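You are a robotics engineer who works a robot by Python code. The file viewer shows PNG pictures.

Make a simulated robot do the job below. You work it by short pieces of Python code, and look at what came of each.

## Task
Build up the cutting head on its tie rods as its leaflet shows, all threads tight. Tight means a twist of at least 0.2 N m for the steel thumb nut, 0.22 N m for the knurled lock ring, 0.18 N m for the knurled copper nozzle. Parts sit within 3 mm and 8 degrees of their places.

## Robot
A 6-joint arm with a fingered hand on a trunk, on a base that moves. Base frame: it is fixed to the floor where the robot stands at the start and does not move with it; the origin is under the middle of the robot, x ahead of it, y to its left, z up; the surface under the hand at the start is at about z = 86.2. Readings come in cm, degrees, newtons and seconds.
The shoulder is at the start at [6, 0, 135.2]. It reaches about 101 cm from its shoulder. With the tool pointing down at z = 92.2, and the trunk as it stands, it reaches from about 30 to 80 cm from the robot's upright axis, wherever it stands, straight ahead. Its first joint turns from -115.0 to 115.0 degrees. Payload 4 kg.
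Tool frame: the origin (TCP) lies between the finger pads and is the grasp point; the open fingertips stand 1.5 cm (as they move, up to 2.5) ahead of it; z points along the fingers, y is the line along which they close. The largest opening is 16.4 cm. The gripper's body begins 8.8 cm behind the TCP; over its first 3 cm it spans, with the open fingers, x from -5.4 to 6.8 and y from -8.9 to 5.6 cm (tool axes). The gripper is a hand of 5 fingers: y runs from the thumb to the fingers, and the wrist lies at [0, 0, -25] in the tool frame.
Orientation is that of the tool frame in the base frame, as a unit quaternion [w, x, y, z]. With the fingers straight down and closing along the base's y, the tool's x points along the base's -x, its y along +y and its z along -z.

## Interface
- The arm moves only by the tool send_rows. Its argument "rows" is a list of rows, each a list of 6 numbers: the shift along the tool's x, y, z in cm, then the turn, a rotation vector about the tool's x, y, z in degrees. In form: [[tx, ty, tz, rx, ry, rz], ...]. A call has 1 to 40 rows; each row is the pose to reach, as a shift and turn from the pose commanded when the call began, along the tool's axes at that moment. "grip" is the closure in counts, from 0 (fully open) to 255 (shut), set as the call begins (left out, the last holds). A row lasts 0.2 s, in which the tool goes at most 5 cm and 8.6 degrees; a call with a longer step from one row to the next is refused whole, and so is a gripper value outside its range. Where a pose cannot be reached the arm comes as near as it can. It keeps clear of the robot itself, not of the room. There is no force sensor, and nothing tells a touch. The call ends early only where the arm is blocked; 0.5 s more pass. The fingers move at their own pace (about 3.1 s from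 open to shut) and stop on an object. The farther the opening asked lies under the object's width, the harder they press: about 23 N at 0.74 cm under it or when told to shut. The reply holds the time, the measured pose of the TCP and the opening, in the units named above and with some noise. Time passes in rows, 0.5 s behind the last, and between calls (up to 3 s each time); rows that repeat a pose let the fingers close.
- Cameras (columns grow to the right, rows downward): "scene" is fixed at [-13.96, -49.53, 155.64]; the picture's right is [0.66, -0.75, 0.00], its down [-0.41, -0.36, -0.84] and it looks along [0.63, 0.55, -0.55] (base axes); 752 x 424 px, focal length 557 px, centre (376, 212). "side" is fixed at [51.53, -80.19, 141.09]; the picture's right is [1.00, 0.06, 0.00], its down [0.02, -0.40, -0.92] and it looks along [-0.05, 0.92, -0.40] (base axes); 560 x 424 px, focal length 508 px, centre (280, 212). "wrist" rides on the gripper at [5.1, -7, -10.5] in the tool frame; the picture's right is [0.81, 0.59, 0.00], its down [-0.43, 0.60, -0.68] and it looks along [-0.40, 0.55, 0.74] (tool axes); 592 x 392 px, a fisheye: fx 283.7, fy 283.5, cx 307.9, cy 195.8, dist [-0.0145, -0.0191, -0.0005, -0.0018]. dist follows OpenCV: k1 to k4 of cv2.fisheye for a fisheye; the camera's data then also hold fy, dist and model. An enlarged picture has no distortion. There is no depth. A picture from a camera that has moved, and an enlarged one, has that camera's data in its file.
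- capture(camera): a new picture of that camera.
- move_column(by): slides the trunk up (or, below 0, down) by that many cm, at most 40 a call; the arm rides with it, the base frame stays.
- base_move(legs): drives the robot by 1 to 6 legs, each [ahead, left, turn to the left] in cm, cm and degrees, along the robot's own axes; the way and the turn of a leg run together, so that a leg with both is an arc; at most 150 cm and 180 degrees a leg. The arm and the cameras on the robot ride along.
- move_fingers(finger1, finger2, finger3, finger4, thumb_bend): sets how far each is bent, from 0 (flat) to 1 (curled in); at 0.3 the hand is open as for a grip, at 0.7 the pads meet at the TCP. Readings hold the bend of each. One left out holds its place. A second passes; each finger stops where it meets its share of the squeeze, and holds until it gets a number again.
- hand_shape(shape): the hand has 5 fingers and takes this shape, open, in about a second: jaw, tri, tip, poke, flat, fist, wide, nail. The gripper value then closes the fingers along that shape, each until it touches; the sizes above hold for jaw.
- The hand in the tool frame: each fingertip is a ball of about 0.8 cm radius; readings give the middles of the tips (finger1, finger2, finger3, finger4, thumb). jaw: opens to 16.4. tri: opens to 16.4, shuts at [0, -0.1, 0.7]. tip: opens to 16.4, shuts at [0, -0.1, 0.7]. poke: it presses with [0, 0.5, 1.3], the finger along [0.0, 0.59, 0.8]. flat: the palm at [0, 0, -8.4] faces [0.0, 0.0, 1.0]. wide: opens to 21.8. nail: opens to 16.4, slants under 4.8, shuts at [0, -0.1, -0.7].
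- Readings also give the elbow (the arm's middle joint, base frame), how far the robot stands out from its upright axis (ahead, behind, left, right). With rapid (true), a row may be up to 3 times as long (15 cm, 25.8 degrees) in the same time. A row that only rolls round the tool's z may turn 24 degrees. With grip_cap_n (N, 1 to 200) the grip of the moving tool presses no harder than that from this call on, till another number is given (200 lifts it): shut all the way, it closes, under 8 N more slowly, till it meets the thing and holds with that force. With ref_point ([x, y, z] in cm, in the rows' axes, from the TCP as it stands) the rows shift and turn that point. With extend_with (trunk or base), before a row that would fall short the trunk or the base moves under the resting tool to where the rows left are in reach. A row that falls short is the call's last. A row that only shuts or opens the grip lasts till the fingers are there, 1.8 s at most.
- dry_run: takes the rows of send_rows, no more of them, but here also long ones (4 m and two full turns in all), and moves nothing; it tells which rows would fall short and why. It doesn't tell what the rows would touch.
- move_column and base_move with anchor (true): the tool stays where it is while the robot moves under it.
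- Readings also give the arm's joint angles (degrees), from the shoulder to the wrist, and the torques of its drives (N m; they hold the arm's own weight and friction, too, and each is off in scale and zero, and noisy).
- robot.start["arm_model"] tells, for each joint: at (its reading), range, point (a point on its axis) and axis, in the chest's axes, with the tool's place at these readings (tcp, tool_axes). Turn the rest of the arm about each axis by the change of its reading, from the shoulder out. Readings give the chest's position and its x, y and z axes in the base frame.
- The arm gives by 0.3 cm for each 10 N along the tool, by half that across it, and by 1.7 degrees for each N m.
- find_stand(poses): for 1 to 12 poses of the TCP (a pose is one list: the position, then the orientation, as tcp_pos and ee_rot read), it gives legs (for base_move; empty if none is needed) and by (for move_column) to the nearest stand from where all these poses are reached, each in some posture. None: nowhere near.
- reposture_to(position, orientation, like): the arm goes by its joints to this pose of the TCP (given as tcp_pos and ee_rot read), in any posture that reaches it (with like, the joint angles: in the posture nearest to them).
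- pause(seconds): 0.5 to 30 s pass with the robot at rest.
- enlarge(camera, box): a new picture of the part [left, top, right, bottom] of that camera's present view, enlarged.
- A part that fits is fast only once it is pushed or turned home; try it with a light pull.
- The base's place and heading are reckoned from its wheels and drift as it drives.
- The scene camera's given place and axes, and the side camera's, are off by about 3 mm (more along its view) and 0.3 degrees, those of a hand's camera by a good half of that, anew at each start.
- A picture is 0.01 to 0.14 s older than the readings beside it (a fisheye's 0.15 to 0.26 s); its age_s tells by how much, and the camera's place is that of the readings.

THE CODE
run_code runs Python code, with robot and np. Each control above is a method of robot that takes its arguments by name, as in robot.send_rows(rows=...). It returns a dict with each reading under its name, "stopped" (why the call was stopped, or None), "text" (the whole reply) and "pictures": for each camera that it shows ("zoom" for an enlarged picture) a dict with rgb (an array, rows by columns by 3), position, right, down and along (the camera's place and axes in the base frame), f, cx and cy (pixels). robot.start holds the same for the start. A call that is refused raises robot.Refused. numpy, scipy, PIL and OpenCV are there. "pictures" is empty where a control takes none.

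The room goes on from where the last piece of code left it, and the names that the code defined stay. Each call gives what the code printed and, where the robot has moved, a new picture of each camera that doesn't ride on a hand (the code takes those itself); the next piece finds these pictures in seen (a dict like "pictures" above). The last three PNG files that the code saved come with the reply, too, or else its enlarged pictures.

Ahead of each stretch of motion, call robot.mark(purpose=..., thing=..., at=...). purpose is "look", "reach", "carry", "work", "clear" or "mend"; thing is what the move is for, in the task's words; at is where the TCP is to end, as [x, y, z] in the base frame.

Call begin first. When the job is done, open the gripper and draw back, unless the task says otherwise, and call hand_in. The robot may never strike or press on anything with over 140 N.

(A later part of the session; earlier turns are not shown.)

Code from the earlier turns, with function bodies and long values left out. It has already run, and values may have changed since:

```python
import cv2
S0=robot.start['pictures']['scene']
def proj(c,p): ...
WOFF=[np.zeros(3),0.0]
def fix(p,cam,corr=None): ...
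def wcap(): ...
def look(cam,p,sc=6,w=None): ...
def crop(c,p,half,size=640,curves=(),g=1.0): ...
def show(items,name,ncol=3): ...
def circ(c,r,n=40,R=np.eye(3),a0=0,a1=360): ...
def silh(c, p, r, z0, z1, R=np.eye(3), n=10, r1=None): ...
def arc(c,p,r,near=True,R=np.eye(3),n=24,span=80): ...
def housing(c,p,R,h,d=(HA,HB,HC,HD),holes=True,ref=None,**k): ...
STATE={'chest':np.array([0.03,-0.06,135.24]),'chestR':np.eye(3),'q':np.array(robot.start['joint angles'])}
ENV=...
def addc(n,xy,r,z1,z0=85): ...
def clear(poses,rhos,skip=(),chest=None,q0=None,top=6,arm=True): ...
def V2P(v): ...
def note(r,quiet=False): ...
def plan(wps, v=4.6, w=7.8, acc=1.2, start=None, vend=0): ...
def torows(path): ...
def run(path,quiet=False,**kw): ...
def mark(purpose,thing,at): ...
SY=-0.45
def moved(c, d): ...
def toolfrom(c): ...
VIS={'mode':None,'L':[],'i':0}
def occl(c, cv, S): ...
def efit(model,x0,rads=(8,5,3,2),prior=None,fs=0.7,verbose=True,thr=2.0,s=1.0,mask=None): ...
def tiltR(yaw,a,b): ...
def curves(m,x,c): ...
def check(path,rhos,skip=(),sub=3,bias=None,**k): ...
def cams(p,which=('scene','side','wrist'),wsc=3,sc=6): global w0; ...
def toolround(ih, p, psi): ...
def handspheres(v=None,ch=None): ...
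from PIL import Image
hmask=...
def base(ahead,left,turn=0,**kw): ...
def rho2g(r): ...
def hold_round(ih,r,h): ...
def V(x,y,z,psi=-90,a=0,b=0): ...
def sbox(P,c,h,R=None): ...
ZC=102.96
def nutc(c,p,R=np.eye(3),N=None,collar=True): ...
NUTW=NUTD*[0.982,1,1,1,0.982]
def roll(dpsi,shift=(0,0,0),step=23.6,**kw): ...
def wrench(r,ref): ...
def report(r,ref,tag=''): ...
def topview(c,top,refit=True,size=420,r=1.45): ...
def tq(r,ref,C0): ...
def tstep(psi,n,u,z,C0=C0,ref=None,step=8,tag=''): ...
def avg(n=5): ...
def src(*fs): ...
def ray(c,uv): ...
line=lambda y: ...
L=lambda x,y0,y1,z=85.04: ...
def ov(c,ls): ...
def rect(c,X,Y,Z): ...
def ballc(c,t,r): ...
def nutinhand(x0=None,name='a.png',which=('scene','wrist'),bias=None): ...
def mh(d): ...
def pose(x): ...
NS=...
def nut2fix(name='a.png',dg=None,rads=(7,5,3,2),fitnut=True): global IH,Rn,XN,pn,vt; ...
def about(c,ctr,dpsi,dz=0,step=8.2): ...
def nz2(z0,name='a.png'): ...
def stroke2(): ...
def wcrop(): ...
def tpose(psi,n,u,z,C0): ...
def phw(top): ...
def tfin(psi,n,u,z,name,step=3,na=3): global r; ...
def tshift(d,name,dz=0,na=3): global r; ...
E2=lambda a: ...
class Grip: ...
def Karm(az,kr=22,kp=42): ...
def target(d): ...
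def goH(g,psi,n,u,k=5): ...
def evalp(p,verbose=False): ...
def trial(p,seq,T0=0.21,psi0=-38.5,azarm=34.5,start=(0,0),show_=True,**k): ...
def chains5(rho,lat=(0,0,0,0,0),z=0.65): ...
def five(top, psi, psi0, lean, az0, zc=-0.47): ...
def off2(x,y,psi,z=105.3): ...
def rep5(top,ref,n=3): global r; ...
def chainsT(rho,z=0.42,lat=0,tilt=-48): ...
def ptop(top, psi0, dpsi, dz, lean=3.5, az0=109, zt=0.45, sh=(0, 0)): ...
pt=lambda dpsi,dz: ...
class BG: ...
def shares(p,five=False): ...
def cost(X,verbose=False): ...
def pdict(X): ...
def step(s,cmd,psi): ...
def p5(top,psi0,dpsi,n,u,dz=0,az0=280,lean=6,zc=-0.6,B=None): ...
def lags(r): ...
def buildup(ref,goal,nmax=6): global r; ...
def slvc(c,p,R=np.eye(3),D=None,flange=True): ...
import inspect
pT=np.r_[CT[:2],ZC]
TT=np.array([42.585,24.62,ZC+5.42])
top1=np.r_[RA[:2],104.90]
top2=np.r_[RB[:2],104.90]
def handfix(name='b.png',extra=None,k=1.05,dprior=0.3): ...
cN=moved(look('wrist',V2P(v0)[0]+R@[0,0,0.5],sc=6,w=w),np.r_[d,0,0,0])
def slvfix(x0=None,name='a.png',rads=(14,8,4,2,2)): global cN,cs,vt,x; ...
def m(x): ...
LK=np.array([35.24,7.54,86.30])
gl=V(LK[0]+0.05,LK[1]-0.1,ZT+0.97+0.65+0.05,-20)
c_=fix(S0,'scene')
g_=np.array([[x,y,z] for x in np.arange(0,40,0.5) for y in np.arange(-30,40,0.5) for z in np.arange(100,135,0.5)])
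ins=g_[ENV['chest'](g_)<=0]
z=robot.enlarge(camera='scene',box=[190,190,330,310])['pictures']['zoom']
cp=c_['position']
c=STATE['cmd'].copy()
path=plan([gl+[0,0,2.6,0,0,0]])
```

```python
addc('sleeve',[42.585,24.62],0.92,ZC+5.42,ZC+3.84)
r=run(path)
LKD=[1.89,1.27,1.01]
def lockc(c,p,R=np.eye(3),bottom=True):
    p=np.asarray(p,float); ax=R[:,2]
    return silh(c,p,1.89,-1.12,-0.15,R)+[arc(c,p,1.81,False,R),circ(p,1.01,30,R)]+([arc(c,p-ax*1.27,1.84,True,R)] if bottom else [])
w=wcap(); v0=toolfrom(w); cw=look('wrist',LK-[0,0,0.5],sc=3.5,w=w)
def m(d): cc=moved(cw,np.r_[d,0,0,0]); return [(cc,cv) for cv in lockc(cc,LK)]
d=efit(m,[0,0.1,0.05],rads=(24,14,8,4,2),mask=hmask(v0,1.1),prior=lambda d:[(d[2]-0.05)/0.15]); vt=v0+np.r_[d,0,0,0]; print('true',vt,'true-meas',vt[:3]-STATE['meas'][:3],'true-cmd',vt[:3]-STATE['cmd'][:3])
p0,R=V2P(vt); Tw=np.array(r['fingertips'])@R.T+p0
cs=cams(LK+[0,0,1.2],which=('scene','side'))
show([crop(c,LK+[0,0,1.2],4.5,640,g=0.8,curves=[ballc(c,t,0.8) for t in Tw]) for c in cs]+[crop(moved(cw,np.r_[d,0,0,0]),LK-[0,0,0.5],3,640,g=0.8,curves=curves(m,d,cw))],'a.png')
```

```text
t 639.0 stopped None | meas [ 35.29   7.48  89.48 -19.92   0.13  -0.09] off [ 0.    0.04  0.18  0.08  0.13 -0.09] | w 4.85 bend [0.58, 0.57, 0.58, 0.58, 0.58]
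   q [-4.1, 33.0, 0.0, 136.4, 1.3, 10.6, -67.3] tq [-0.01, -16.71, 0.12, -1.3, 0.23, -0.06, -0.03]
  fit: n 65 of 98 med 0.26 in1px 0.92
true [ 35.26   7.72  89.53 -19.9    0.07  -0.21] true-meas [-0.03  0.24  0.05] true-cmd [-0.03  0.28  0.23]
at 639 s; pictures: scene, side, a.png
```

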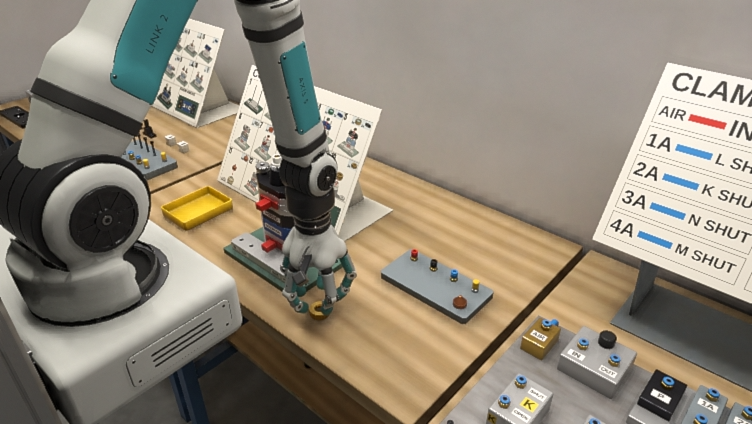

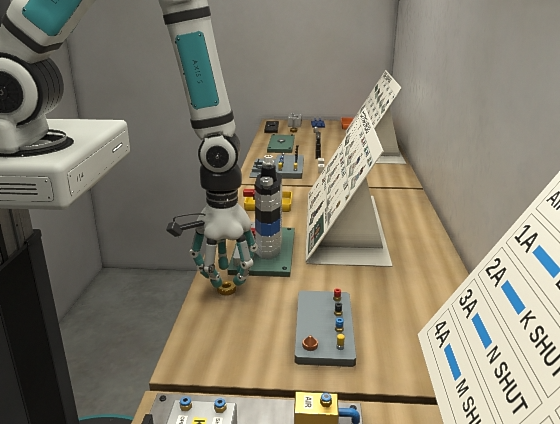

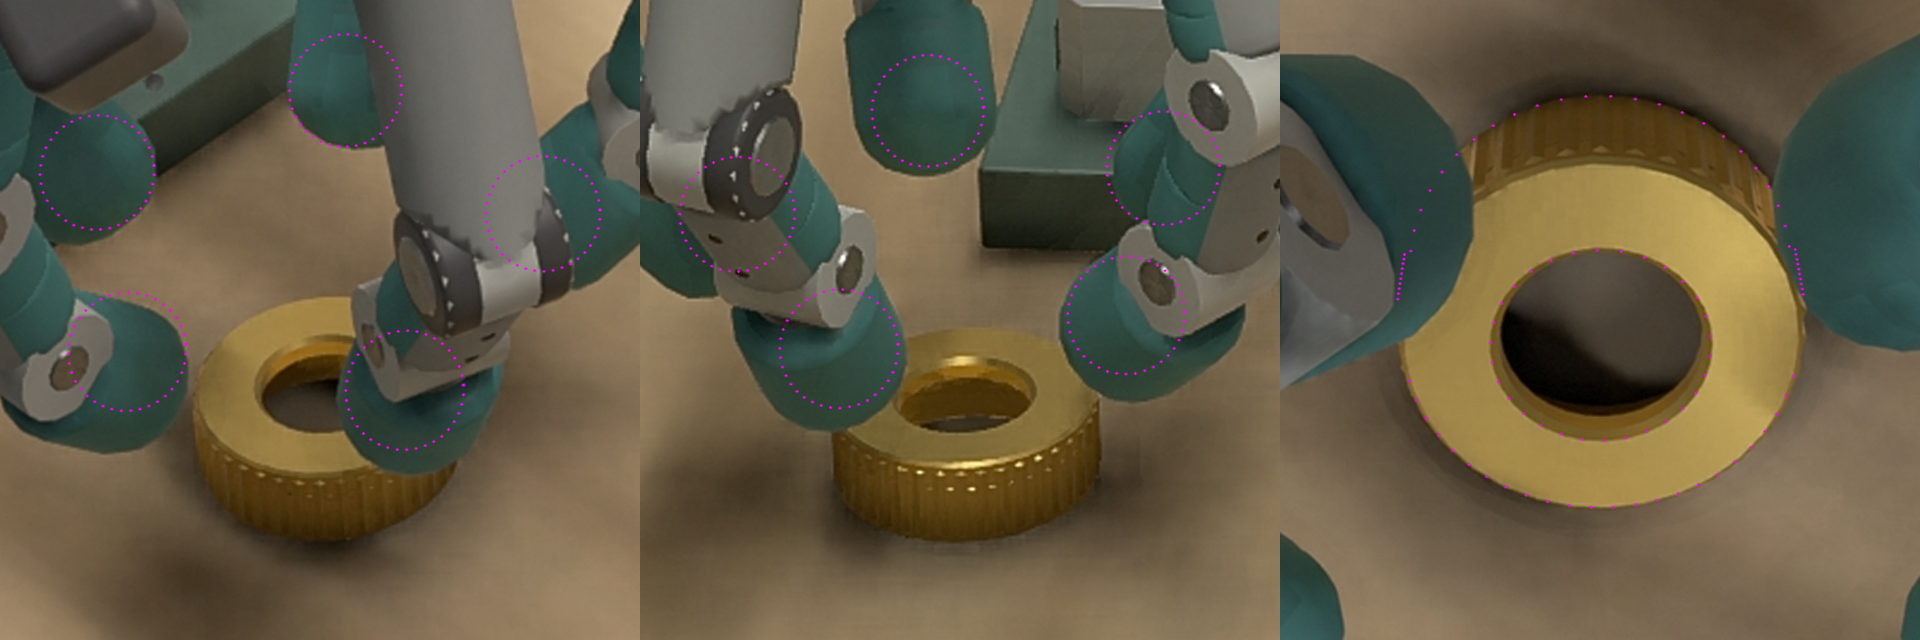

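```python
c=STATE['cmd'].copy(); g=V(c[0]-0.02,c[1]-0.2,86.52,-20)
ref=list(r['joint torques'])
r=run(plan([g],v=1.2,acc=0.7),grip=rho2g(3.0)); report(r,ref)
r=run([g]*4,grip=255,grip_cap_n=10); report(r,ref)
w=wcap(); v0=toolfrom(w); p0,R=V2P(v0); cw=look('wrist',p0+R@[0,0,0.7],sc=3.2,w=w)
cs=cams(LK,which=('scene','side'))
show([crop(c,LK,3.5,640,g=0.8,curves=lockc(c,LK)) for c in cs]+[crop(cw,p0+R@[0,0,0.7],3,640,g=0.8)],'a.png')
```

```text
t 640.2 stopped None | meas [ 35.15   7.25  86.68 -19.92   0.13  -0.09] off [-0.12  0.01  0.16  0.08  0.13 -0.09] | w 4.41 bend [0.59, 0.59, 0.59, 0.59, 0.59]
   q [-3.7, 38.2, 0.0, 134.8, 2.0, 7.0, -68.3] tq [-0.79, -16.7, 0.11, -1.6, 0.06, -0.05, 0.07]
 640.2 None psi -20 tq7 0.07 Mz -0.05 F u 0.3 n 1.4 up 0.2 off [-0.12  0.01  0.16] 
     rho [3.05 3.03 3.01 3.01 2.98] z [0.59 0.72 0.6  0.69 0.72] lag [ 0.  1. -1.  1.  1.]
t 642.6 stopped None | meas [ 35.17   7.27  86.68 -19.92   0.11   0.02] off [-0.1   0.03  0.16  0.08  0.11  0.02] | w 3.17 bend [0.63, 0.62, 0.62, 0.62, 0.62]
   q [-3.8, 38.2, 0.0, 134.8, 1.8, 6.9, -68.1] tq [-0.51, -16.09, 0.38, -1.4, 0.08, -0.06, 0.07]
 642.6 None psi -20 tq7 0.07 Mz -0.06 F u 0.1 n 0.8 up -1.7 off [-0.1   0.03  0.16] 
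     rho [2.34 2.4  2.47 2.44 2.27] z [0.59 0.74 0.59 0.72 0.63] lag [ 1. -1.  1. -1.  0.]
at 643 s; pictures: scene, side, a.png
```

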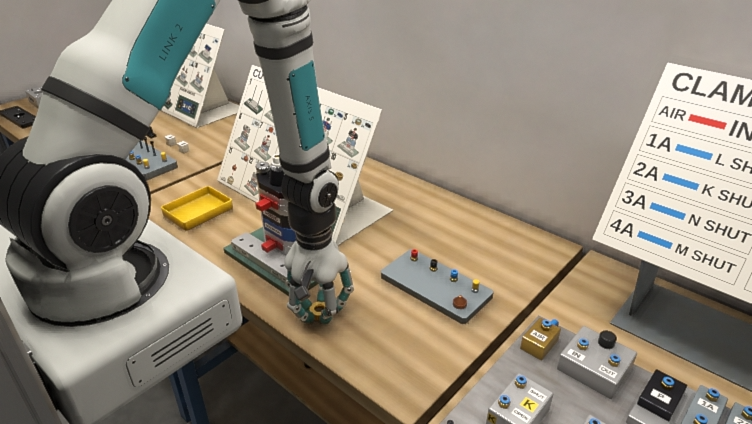

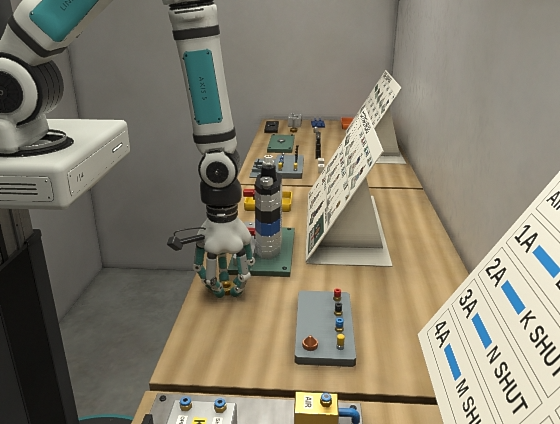

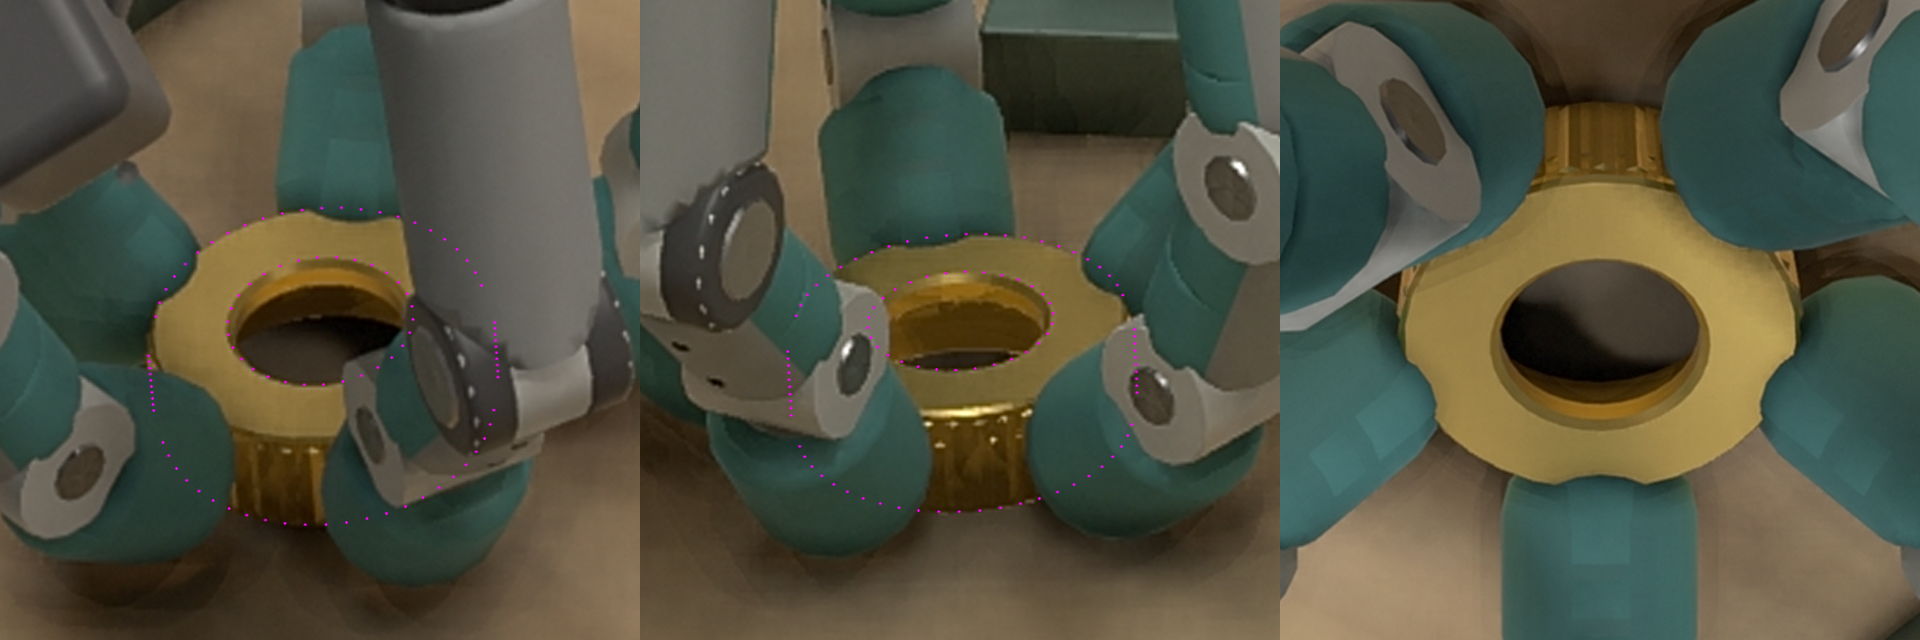

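```python
def mh(y): return [(cw,cv) for cv in [circ(p0+R@np.r_[y,0.38],1.01,40)]]
y=efit(mh,[0,0.05],rads=(14,8,4,2)); print('in hand',y)
IH=(np.r_[y,0.38],np.diag([1,-1,-1.])); hold_round(IH,1.89,1.27); ENV.pop('lock',None)
BB2=np.array([-0.1,0.33,0.05,0,0,0])
hv=toolround(IH,np.r_[TT[:2],110.2],92)-BB2; print(hv)
c=STATE['cmd'].copy()
path=plan([(c+[0,0,5,8,0,0],2.5,2.0),(V(38.5,11,113.6,45),7),(hv+[0,0,3.0,-8,0,0],2.4),(hv,0,1.2)])
check(path,chains5(2.4),top=6,bias=BB2)
mark('carry','knurled lock ring',[42.6,24.6,108.5])
r=run(path)
cs=cams(TT+[0,0,1],which=('scene','side'))
w=wcap(); v0=toolfrom(w); p0,R=V2P(v0); cw=look('wrist',p0+R@[0,0,0.7],sc=3.2,w=w)
show([crop(c,TT+[0,0,0.6],3.2,640,g=0.8) for c in cs]+[crop(cw,p0+R@[0,0,0.7],3,640,g=0.8)],'a.png')
```

```text
fit: n 39 of 40 med 0.31 in1px 0.97
in hand [-0.05  0.07]
[ 42.76  24.24 110.53  92.     0.    -0.  ]
 rows 20 | every row is in reach
 clear: [(-0.12, 'table', 'held', 0), (0.55, 'neck', 'held', 60), (0.55, 'sleeve', 'held', 60), (2.01, 'plate', 'f2', 0), (2.52, 'manifold', 'f2', 0), (3.67, 'stack', 'f3', 19)]
 q end [ -26.   14.    0.  117.    0.   49. -156.] min [ -26.    1.    0.  116.    0.    7. -156.] max [ -5.  39.   0. 138.   1.  52. -66.] ik err 0.00
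t 647.2 stopped None | meas [ 42.79  24.29 110.47  92.11   0.16  -0.  ] off [ 0.03  0.05 -0.06  0.11  0.16 -0.  ] | w 3.13 bend [0.63, 0.63, 0.63, 0.62, 0.62]
   q [-25.1, 14.2, 0.0, 117.1, -0.1, 48.8, -156.7] tq [-0.57, -16.61, -0.05, -4.85, 0.14, -0.04, 0.07]
at 647 s; pictures: scene, side, a.png
```

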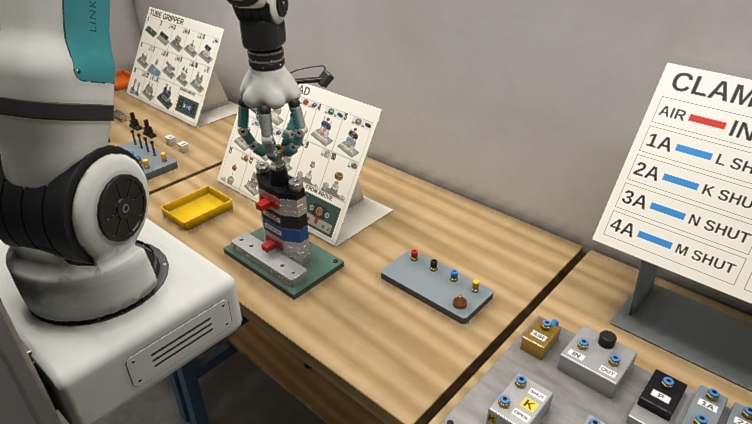

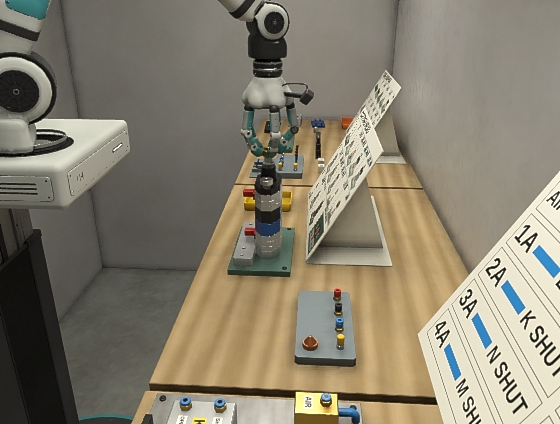

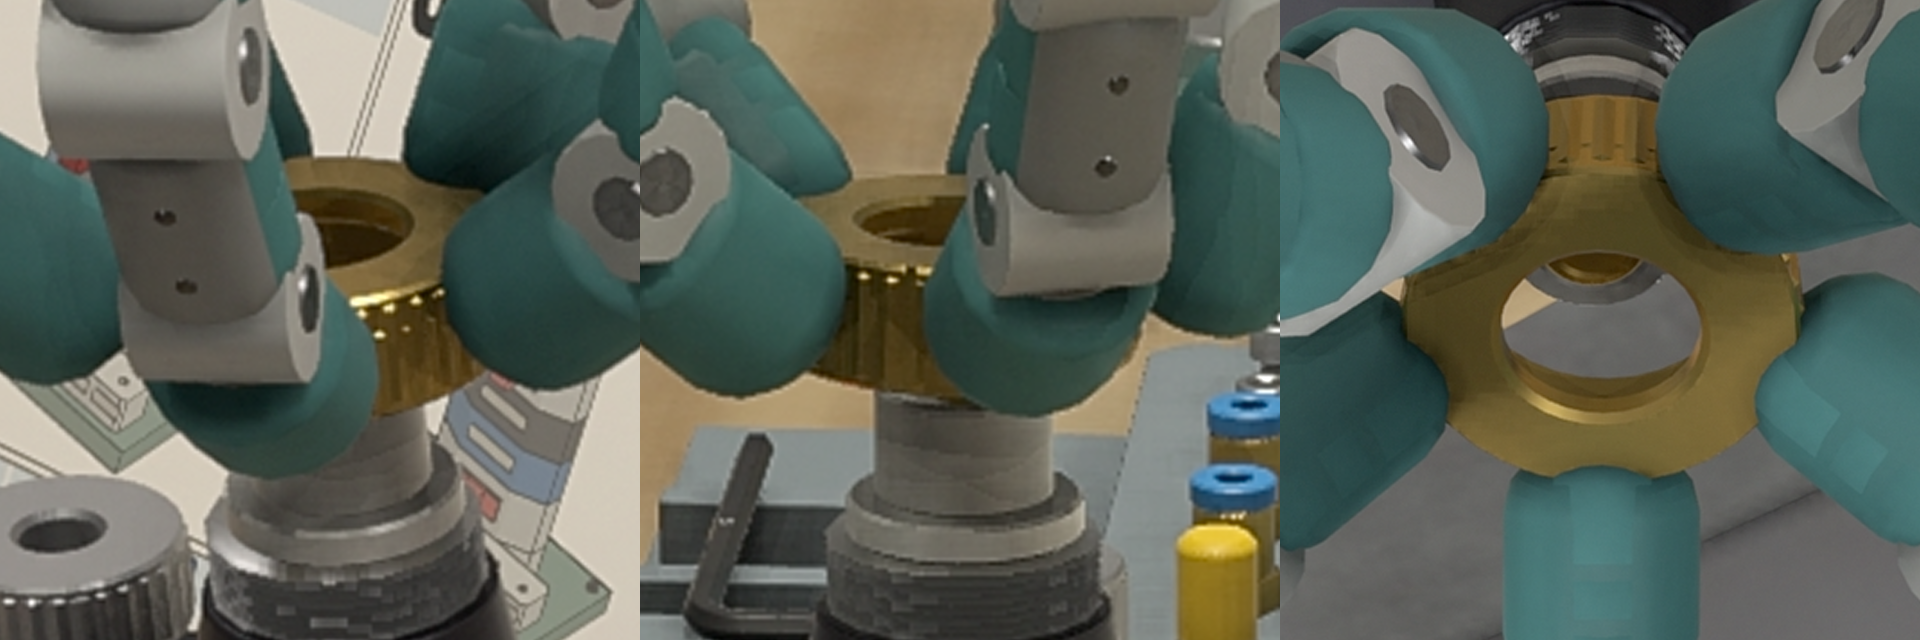

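```python
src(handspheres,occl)
ST=np.r_[TT[:2],ZC+5.40]
def lockfix(x0,name='a.png',rads=(10,6,4,2),k=1.22,sleeve=True,bottom=True):
    global cs,cN,vt,XL
    w=wcap(); v0=toolfrom(w); cC=look('wrist',np.array([42.6,24.6,104.]),sc=2.0,w=w)
    def mh(d):
        a=moved(cC,np.r_[d,0,0,0]); return [(a,cv) for cv in housing(a,pT,tiltR(SY,0,0),1.3,holes=False)+nutc(a,top1,N=NUTW,collar=False)+nutc(a,top2,N=NUTW,collar=False)]
    d0=STATE['meas'][:3]+[-0.08,0.28,0]-v0[:3]
    msk=np.vstack([hmask(v0+np.r_[d0,0,0,0],k),NS,np.r_[x0[:3]-[0,0,0.6],2.0][None]]) if NS.shape[1]==4 else None
    d=efit(mh,d0,rads=(12,8,4,2),mask=msk,prior=lambda d:(d-d0)/0.3); vt=v0+np.r_[d,0,0,0]; p0,R=V2P(vt); print('true',vt,'true-meas',vt[:3]-STATE['meas'][:3],'true-cmd',vt[:3]-STATE['cmd'][:3])
    cN0=look('wrist',V2P(v0)[0]+R@[0,0,0.7],sc=3.4,w=w); cs=cams(x0[:3]-[0,0,1],which=('scene','side'))
    def m(x):
        Rn=tiltR(0,x[3],x[4]); cc=moved(cN0,np.r_[x[5:8],0,0,0]); out=[(c,cv) for c in cs+[cc] for cv in lockc(c,x[:3],Rn,bottom)]
        if sleeve:
            P=circ(ST,0.88,60); t=(x[2]-cc['position'][2])/(P[:,2]-cc['position'][2]); Q=cc['position']+(P-cc['position'])*t[:,None]
            if VIS['mode']!='play': VIS['keep']=np.hypot(*(Q[:,:2]-x[:2]).T)<0.8
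            az=np.degrees(np.arctan2(*(ST-cc['position'])[[1,0]])); out+=[(cc,circ(ST,0.88,14,a0=az-40,a1=az+40)),(cc,circ(ST-[0,0,0.02],0.56,10,a0=az-40,a1=az+40))]
        return out
    x=efit(m,np.r_[x0[:5],d],rads=rads,mask=hmask(vt,k),prior=lambda x:np.r_[(x[3:5]-x0[3:5])/3,(x[5:8]-d)/0.05]); XL=x
    Rn=tiltR(0,x[3],x[4]); print('top',x[:3].round(3),'axis',np.degrees(Rn[:2,2]).round(1),'lip - sleeve top',(x[:3]-Rn[:,2]*0.28-ST).round(3),'cam shift',(x[5:8]-d).round(2),'in hand',(R.T@(x[:3]-p0)).round(2))
    cN=moved(cN0,np.r_[x[5:8],0,0,0])
    show([crop(c,x[:3]-[0,0,0.9],2.8,640,curves=curves(m,x,c),g=0.7) for c in cs]+[crop(cN,x[:3]-[0,0,0.4],2.6,640,curves=curves(m,x,cN),g=0.7)],name)
    return x
print(NS.shape)
x=lockfix(np.r_[42.6,24.62,110.1,0,0])
```

```text
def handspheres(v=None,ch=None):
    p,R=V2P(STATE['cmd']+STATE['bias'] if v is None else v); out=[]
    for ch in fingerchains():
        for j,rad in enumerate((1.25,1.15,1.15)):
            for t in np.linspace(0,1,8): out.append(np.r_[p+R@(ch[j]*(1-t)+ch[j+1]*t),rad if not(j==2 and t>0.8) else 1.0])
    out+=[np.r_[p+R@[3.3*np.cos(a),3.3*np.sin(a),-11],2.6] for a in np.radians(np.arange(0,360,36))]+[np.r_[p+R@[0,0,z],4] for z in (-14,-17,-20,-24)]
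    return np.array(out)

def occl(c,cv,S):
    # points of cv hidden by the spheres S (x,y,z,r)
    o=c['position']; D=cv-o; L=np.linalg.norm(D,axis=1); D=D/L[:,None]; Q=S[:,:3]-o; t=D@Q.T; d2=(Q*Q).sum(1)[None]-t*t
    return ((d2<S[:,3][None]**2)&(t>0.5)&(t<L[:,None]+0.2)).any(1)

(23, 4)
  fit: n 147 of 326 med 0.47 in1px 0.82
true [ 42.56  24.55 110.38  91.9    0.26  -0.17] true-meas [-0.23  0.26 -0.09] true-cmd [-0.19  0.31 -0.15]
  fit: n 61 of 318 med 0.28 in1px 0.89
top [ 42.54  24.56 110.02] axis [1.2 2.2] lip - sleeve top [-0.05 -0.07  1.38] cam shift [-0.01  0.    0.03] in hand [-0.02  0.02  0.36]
at 647 s; pictures: a.png
```

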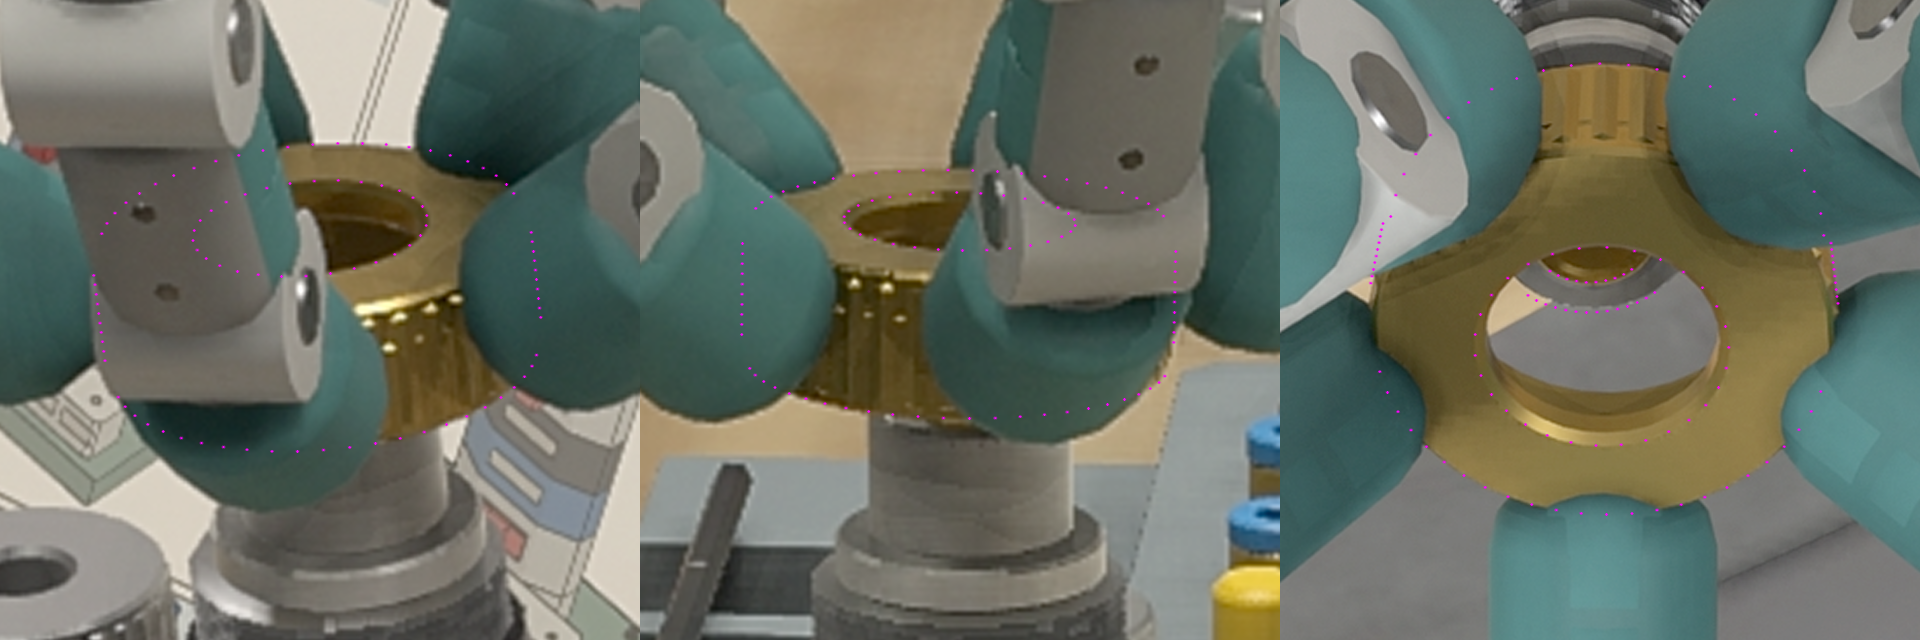

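```python
ref=list(STATE['r']['joint torques']); c=STATE['cmd'].copy()
r=run(plan([c+[0.05,0.07,-1.15,0,0,0]],v=0.4,acc=0.5)); report(r,ref)
x=lockfix(np.r_[42.585,24.62,108.87,0.5,1])
```

```text
t 648.4 stopped None | meas [ 42.83  24.37 109.29  91.94   0.24  -0.09] off [ 0.02  0.06 -0.09 -0.06  0.24 -0.09] | w 3.13 bend [0.63, 0.63, 0.62, 0.63, 0.62]
   q [-25.2, 15.7, 0.0, 117.1, -0.1, 47.4, -156.6] tq [-0.41, -16.65, 0.28, -5.18, 0.17, -0.08, 0.04]
 648.4 None psi 92 tq7 0.04 Mz 0.02 F u -0.1 n -0.3 up 0.4 off [ 0.02  0.06 -0.09] 
     rho [2.14 2.28 2.42 2.31 2.18] z [0.48 0.58 0.57 0.76 0.65] lag [-3. -1. -1.  2.  0.]
  fit: n 130 of 326 med 0.48 in1px 0.87
true [ 42.68  24.66 109.2   91.92   0.27  -0.04] true-meas [-0.15  0.29 -0.09] true-cmd [-0.13  0.35 -0.18]
  fit: n 54 of 318 med 0.52 in1px 0.76
top [ 42.55  24.7  108.75] axis [0.2 0.5] lip - sleeve top [-0.04  0.08  0.11] cam shift [-0.05  0.01  0.02] in hand [-0.05  0.13  0.44]
at 648 s; pictures: scene, side, a.png
```

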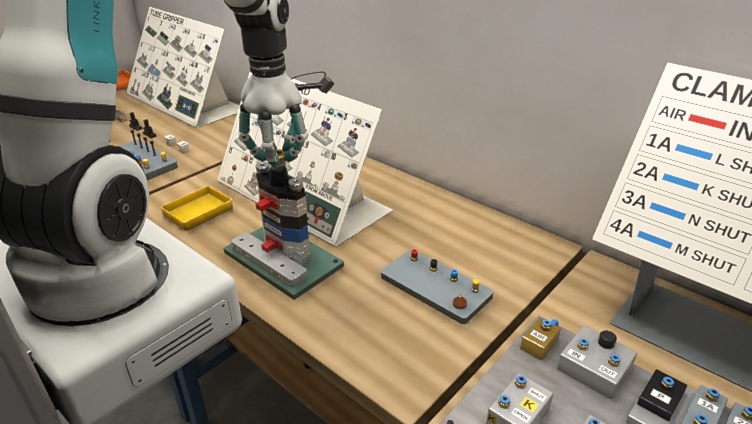

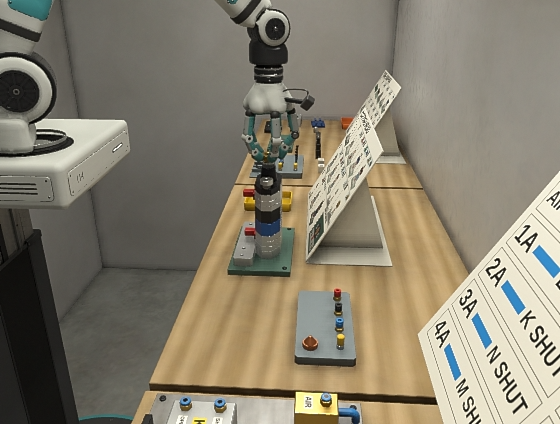

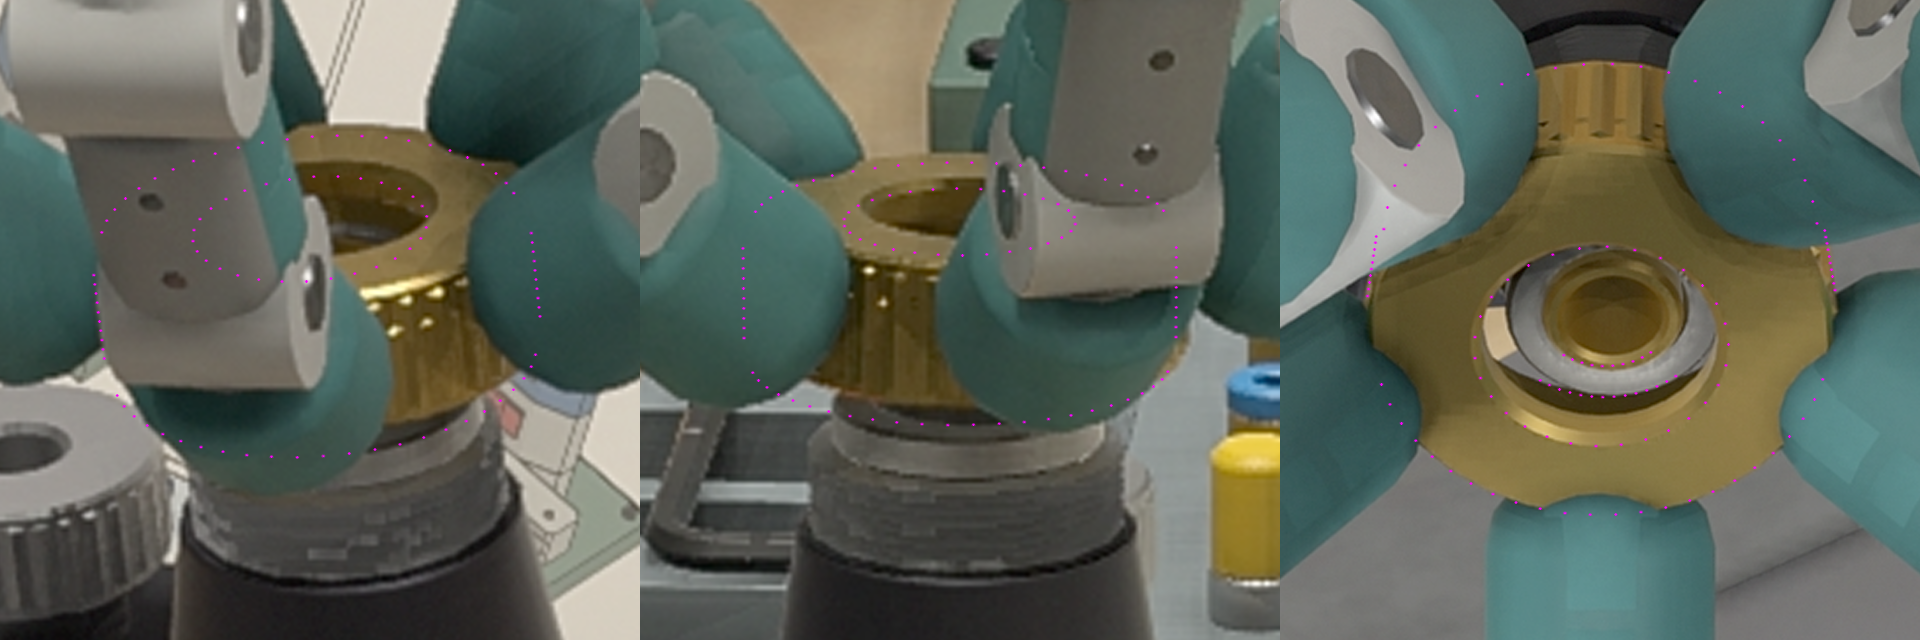

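```python
x=lockfix(np.r_[42.66,24.67,108.87,XL[3]*0+1.2,2.2],rads=(4,3,2,2),k=1.12)
```

```text
fit: n 140 of 326 med 0.45 in1px 0.86
true [ 42.68  24.66 109.21  91.92   0.27  -0.04] true-meas [-0.15  0.29 -0.08] true-cmd [-0.12  0.35 -0.17]
  fit: n 76 of 318 med 0.30 in1px 0.88
top [ 42.66  24.68 108.89] axis [1.  2.8] lip - sleeve top [0.07 0.04 0.26] cam shift [-0.02  0.01  0.06] in hand [-0.02  0.02  0.32]
at 648 s; pictures: a.png
```

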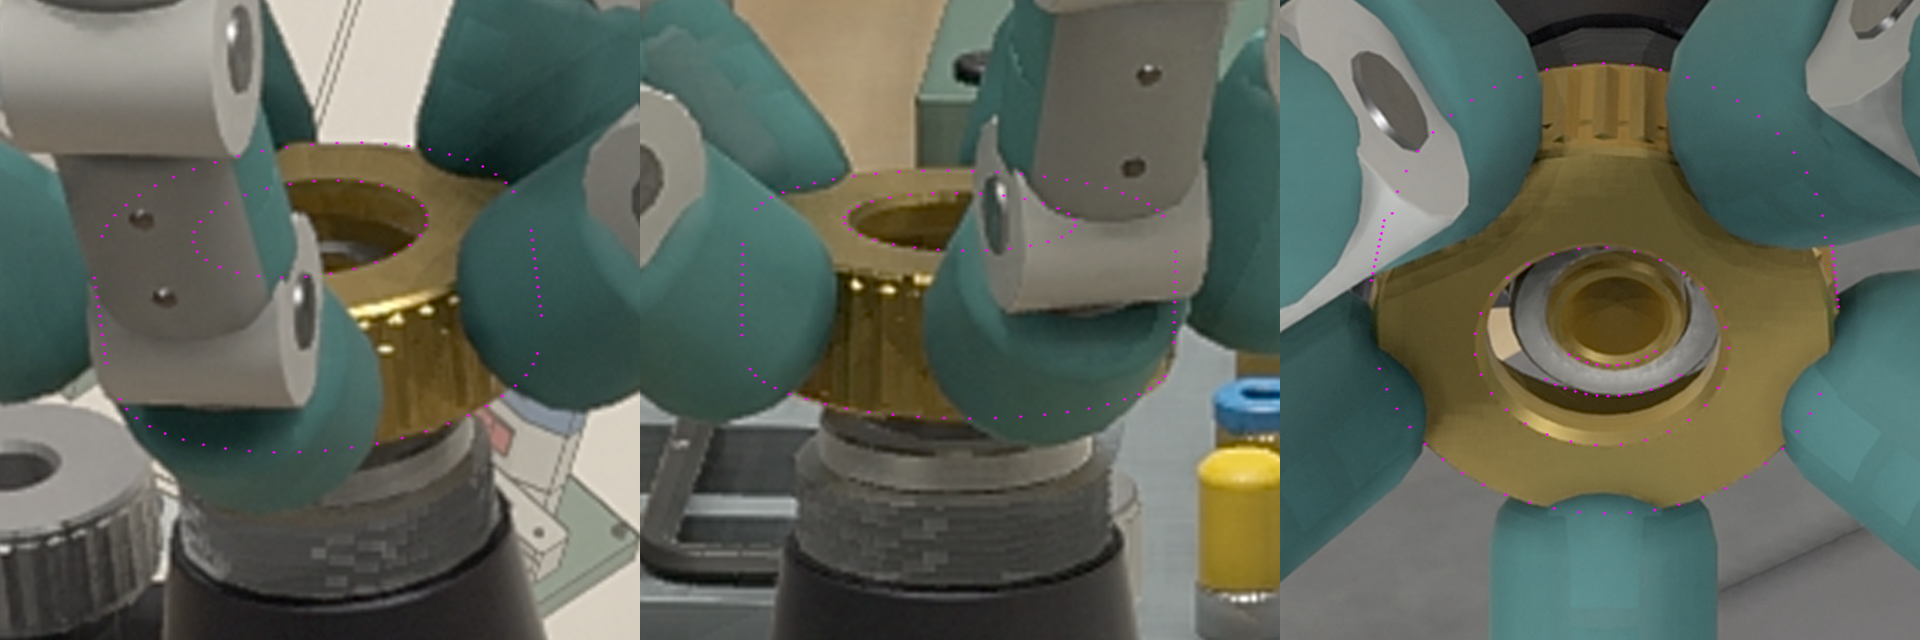

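```python
c=STATE['cmd'].copy()
r=run([c+[-0.06,-0.06,0,0,0,0],c+[-0.09,-0.09,-0.1,0,0,0],c+[-0.09,-0.09,-0.3,0,0,0],c+[-0.09,-0.09,-0.55,0,0,0]]); report(r,ref)
off=(STATE['meas']-STATE['cmd'])[2]
if off<0.02:
    c=STATE['cmd'].copy(); r=run([c+[0,0,-0.2,0,0,0],c+[0,0,-0.4,0,0,0]]); report(r,ref)
x=lockfix(np.r_[42.59,24.62,STATE['meas'][2]-0.40,1,2],rads=(5,3,2,2),k=1.12)
```

```text
t 649.7 stopped None | meas [ 42.78  24.19 108.92  91.94   0.16  -0.  ] off [ 0.06 -0.03  0.09 -0.06  0.16 -0.  ] | w 3.14 bend [0.63, 0.63, 0.63, 0.63, 0.62]
   q [-25.1, 16.0, 0.0, 117.6, -0.1, 46.6, -156.7] tq [-0.31, -16.61, 0.38, -5.06, 0.15, 0.01, -0.09]
 649.7 None psi 92 tq7 -0.09 Mz 0.15 F u 0.0 n 0.1 up 0.6 off [ 0.06 -0.03  0.09] 
     rho [2.31 2.28 2.42 2.31 2.18] z [0.66 0.58 0.57 0.76 0.65] lag [-2. -1. -1.  2.  0.]
  fit: n 133 of 326 med 0.44 in1px 0.86
true [ 42.58  24.56 108.75  91.95   0.17  -0.13] true-meas [-0.2   0.37 -0.17] true-cmd [-0.13  0.34 -0.08]
  fit: n 60 of 318 med 0.56 in1px 0.67
top [ 42.48  24.68 108.47] axis [ 3.2 -4.2] lip - sleeve top [-0.12  0.09 -0.17] cam shift [-0.03  0.    0.04] in hand [-0.13  0.1   0.28]
at 650 s; pictures: scene, side, a.png
```

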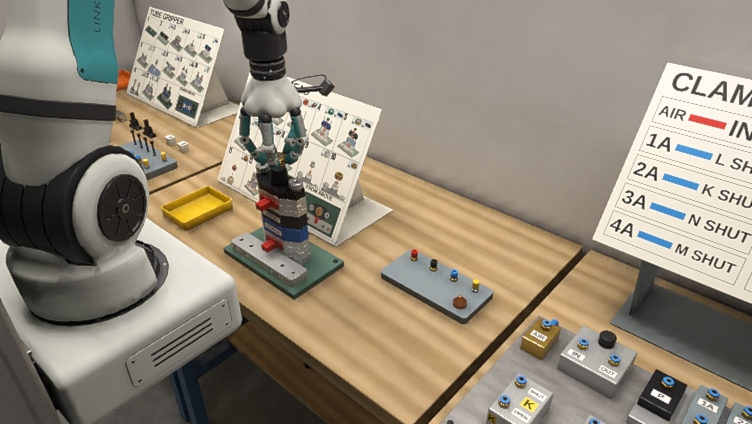

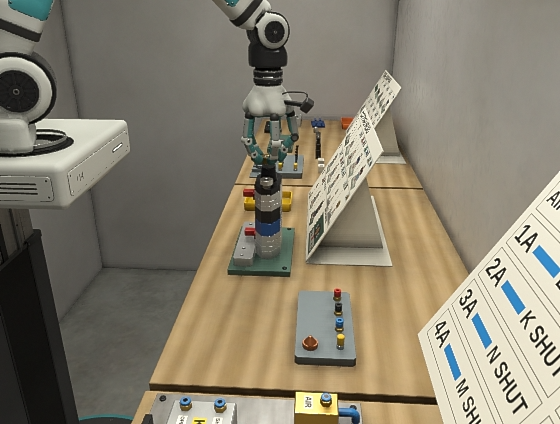

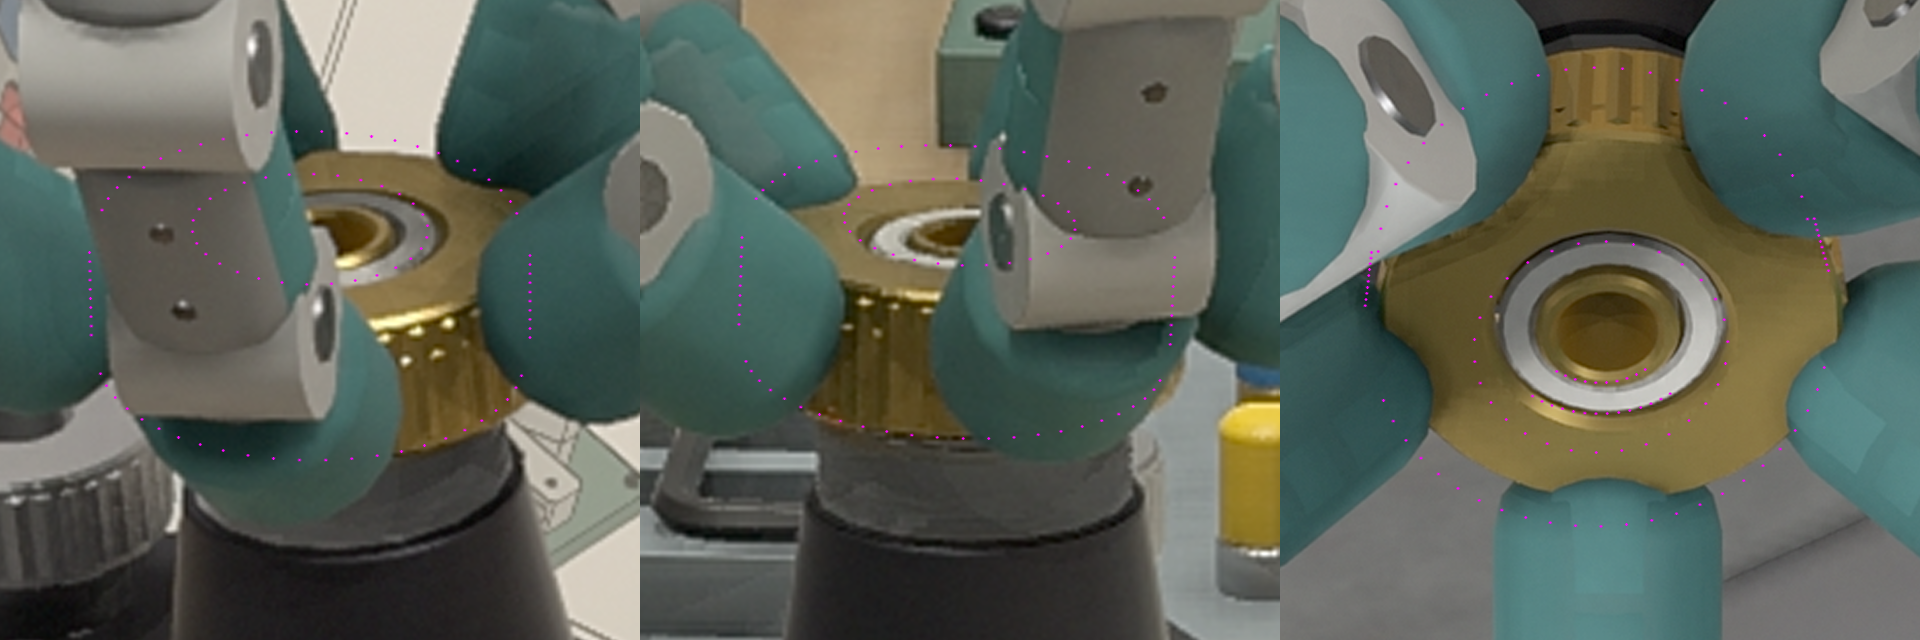

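```python
c=STATE['cmd'].copy()
r=run([c+[0.01,0.02,-0.2,0,0,0],c+[0.01,0.02,-0.4,0,0,0],c+[0.01,0.02,-0.6,0,0,0]]); report(r,ref)
def lockh(z0,name='a.png',rads=(5,3,2,2),k=1.12,tilt=(0,0),fixxy=0.03):
    # the ring's height and tilt from the standing cameras
    global cs,XL
    cs=cams(np.r_[TT[:2],z0-0.8],which=('scene','side')); vt=STATE['meas']+[-0.15,0.32,-0.1,0,0,0]
    def m(x):
        Rn=tiltR(0,x[3],x[4]); p=x[:3]
        return [(c,cv) for c in cs for cv in silh(c,p,1.89,-1.12,-0.15,Rn)+[arc(c,p,1.81,False,Rn),arc(c,p,1.01,True,Rn),arc(c,p-Rn[:,2]*1.27,1.84,True,Rn)]]
    msk=np.vstack([hmask(vt,k),[np.r_[TT[:2],z,0.93] for z in np.arange(z0+0.5,108.0,0.2)]]) if z0+0.5<108 else hmask(vt,k)
    x=efit(m,np.r_[TT[:2],z0,tilt],rads=rads,mask=msk,prior=lambda x:np.r_[(x[:2]-TT[:2])/fixxy,x[3:5]/2]); XL=x
    print('ring top',x[:3].round(3),'above cap %.3f'%(x[2]-ZC),'axis',np.degrees(tiltR(0,x[3],x[4])[:2,2]).round(1))
    if name: show([crop(c,x[:3]-[0,0,0.9],2.8,640,curves=curves(m,x,c),g=0.7) for c in cs]+[(cv2.resize(wcrop()[0],(640,640)),None)],name)
    return x
x=lockh(108.0)
```

```text
t 650.7 stopped None | meas [ 42.79  24.33 108.32  91.94   0.24   0.08] off [ 0.06  0.09  0.09 -0.06  0.24  0.08] | w 3.13 bend [0.63, 0.62, 0.63, 0.63, 0.62]
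   q [-25.1, 16.5, 0.0, 117.7, -0.1, 45.8, -156.7] tq [1.32, -15.14, 0.2, -4.22, -0.38, 0.15, -0.09]
 650.7 None psi 92 tq7 -0.09 Mz 0.14 F u 3.1 n -0.9 up -1.8 off [0.06 0.09 0.09] 
     rho [2.36 2.43 2.46 2.31 2.18] z [0.54 0.63 0.67 0.58 0.65] lag [-0.  2.  2.  1.  0.]
  fit: n 29 of 184 med 0.24 in1px 0.93
ring top [ 42.58  24.61 107.87] above cap 4.914 axis [0.3 0.5]
at 651 s; pictures: scene, side, a.png
```

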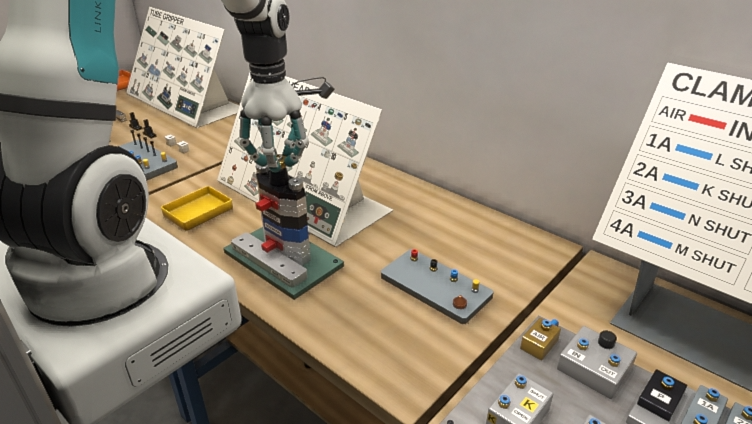

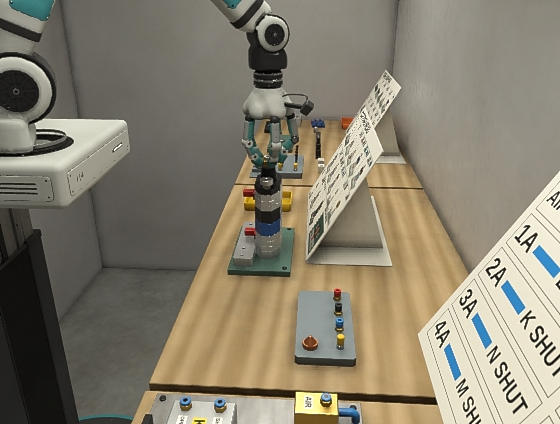

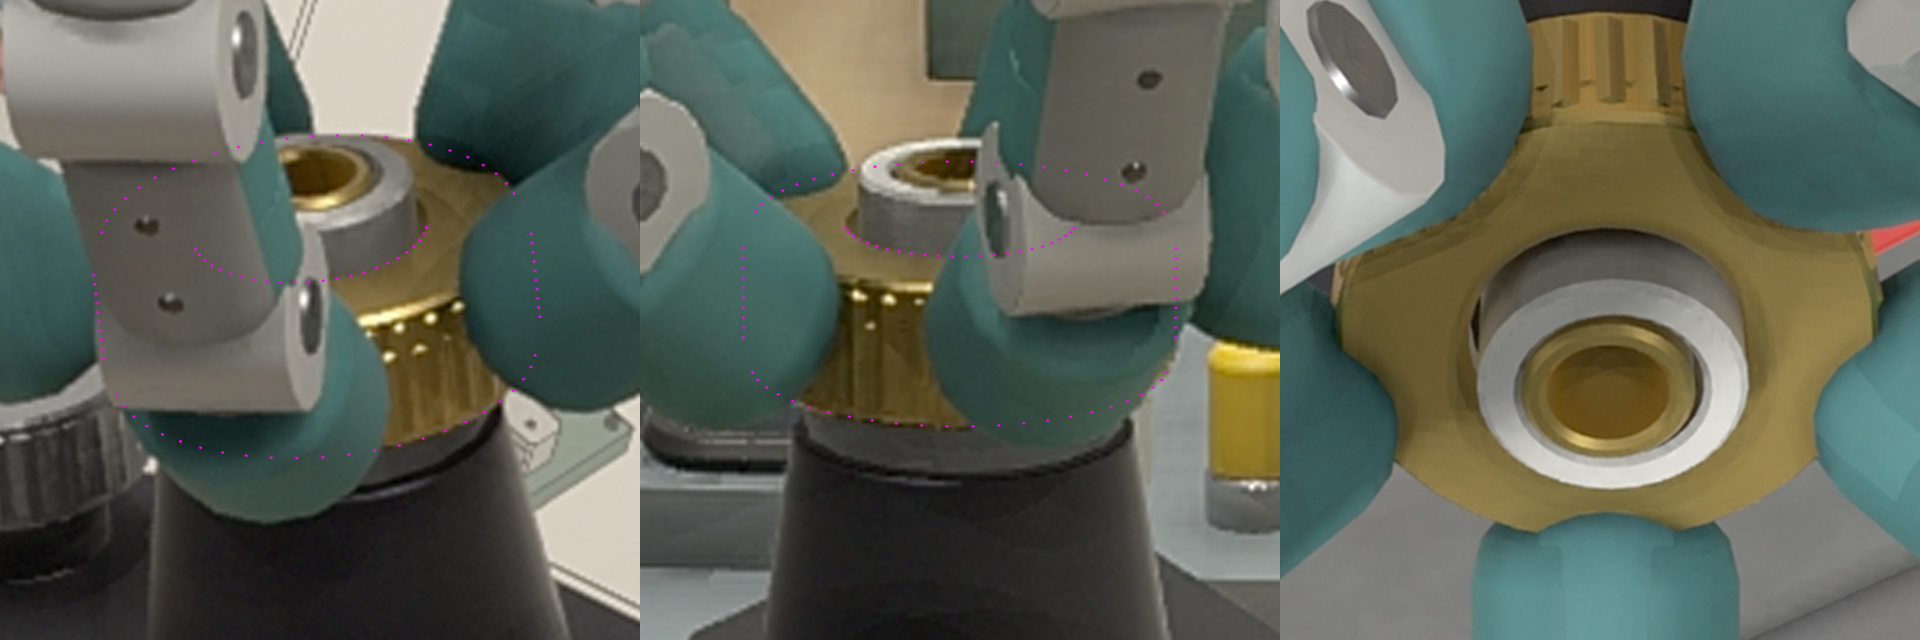

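```python
mark('work','knurled lock ring',[42.6,24.6,107.8])
c=STATE['cmd'].copy()
r=run([c+[0,0.04,-0.15,-4,0,0]],quiet=True); report(r,ref)
r=roll(-314,shift=(0,0,-0.1)); report(r,ref)
x=lockh(107.78)
```

```text
651.3 None psi 88 tq7 0.07 Mz 0.00 F u -0.1 n -1.1 up -5.5 off [0.09 0.05 0.2 ] 
     rho [2.36 2.46 2.42 2.24 2.18] z [0.54 0.72 0.57 0.61 0.65] lag [-0.  2.  2.  4.  0.]
t 654.6 stopped None | meas [  42.75   24.3   108.26 -225.8    -0.04    0.11] off [ 0.02  0.02  0.28  0.2  -0.04  0.11] | w 3.19 bend [0.63, 0.63, 0.63, 0.63, 0.62]
   q [-25.0, 16.5, 0.0, 118.0, 0.4, 45.3, 160.6] tq [-0.25, -14.22, 0.4, -3.13, -0.06, 0.11, 0.07]
 654.6 None psi -226 tq7 0.07 Mz 0.00 F u 0.7 n 0.8 up -4.7 off [0.02 0.02 0.28] 
     rho [2.36 2.28 2.34 2.28 2.29] z [0.54 0.7  0.65 0.6  0.59] lag [-0.  1. -0. -3.  1.]
  fit: n 32 of 184 med 0.28 in1px 0.88
ring top [ 42.59  24.62 107.79] above cap 4.834 axis [ 0.8 -0. ]
at 655 s; pictures: scene, side, a.png
```

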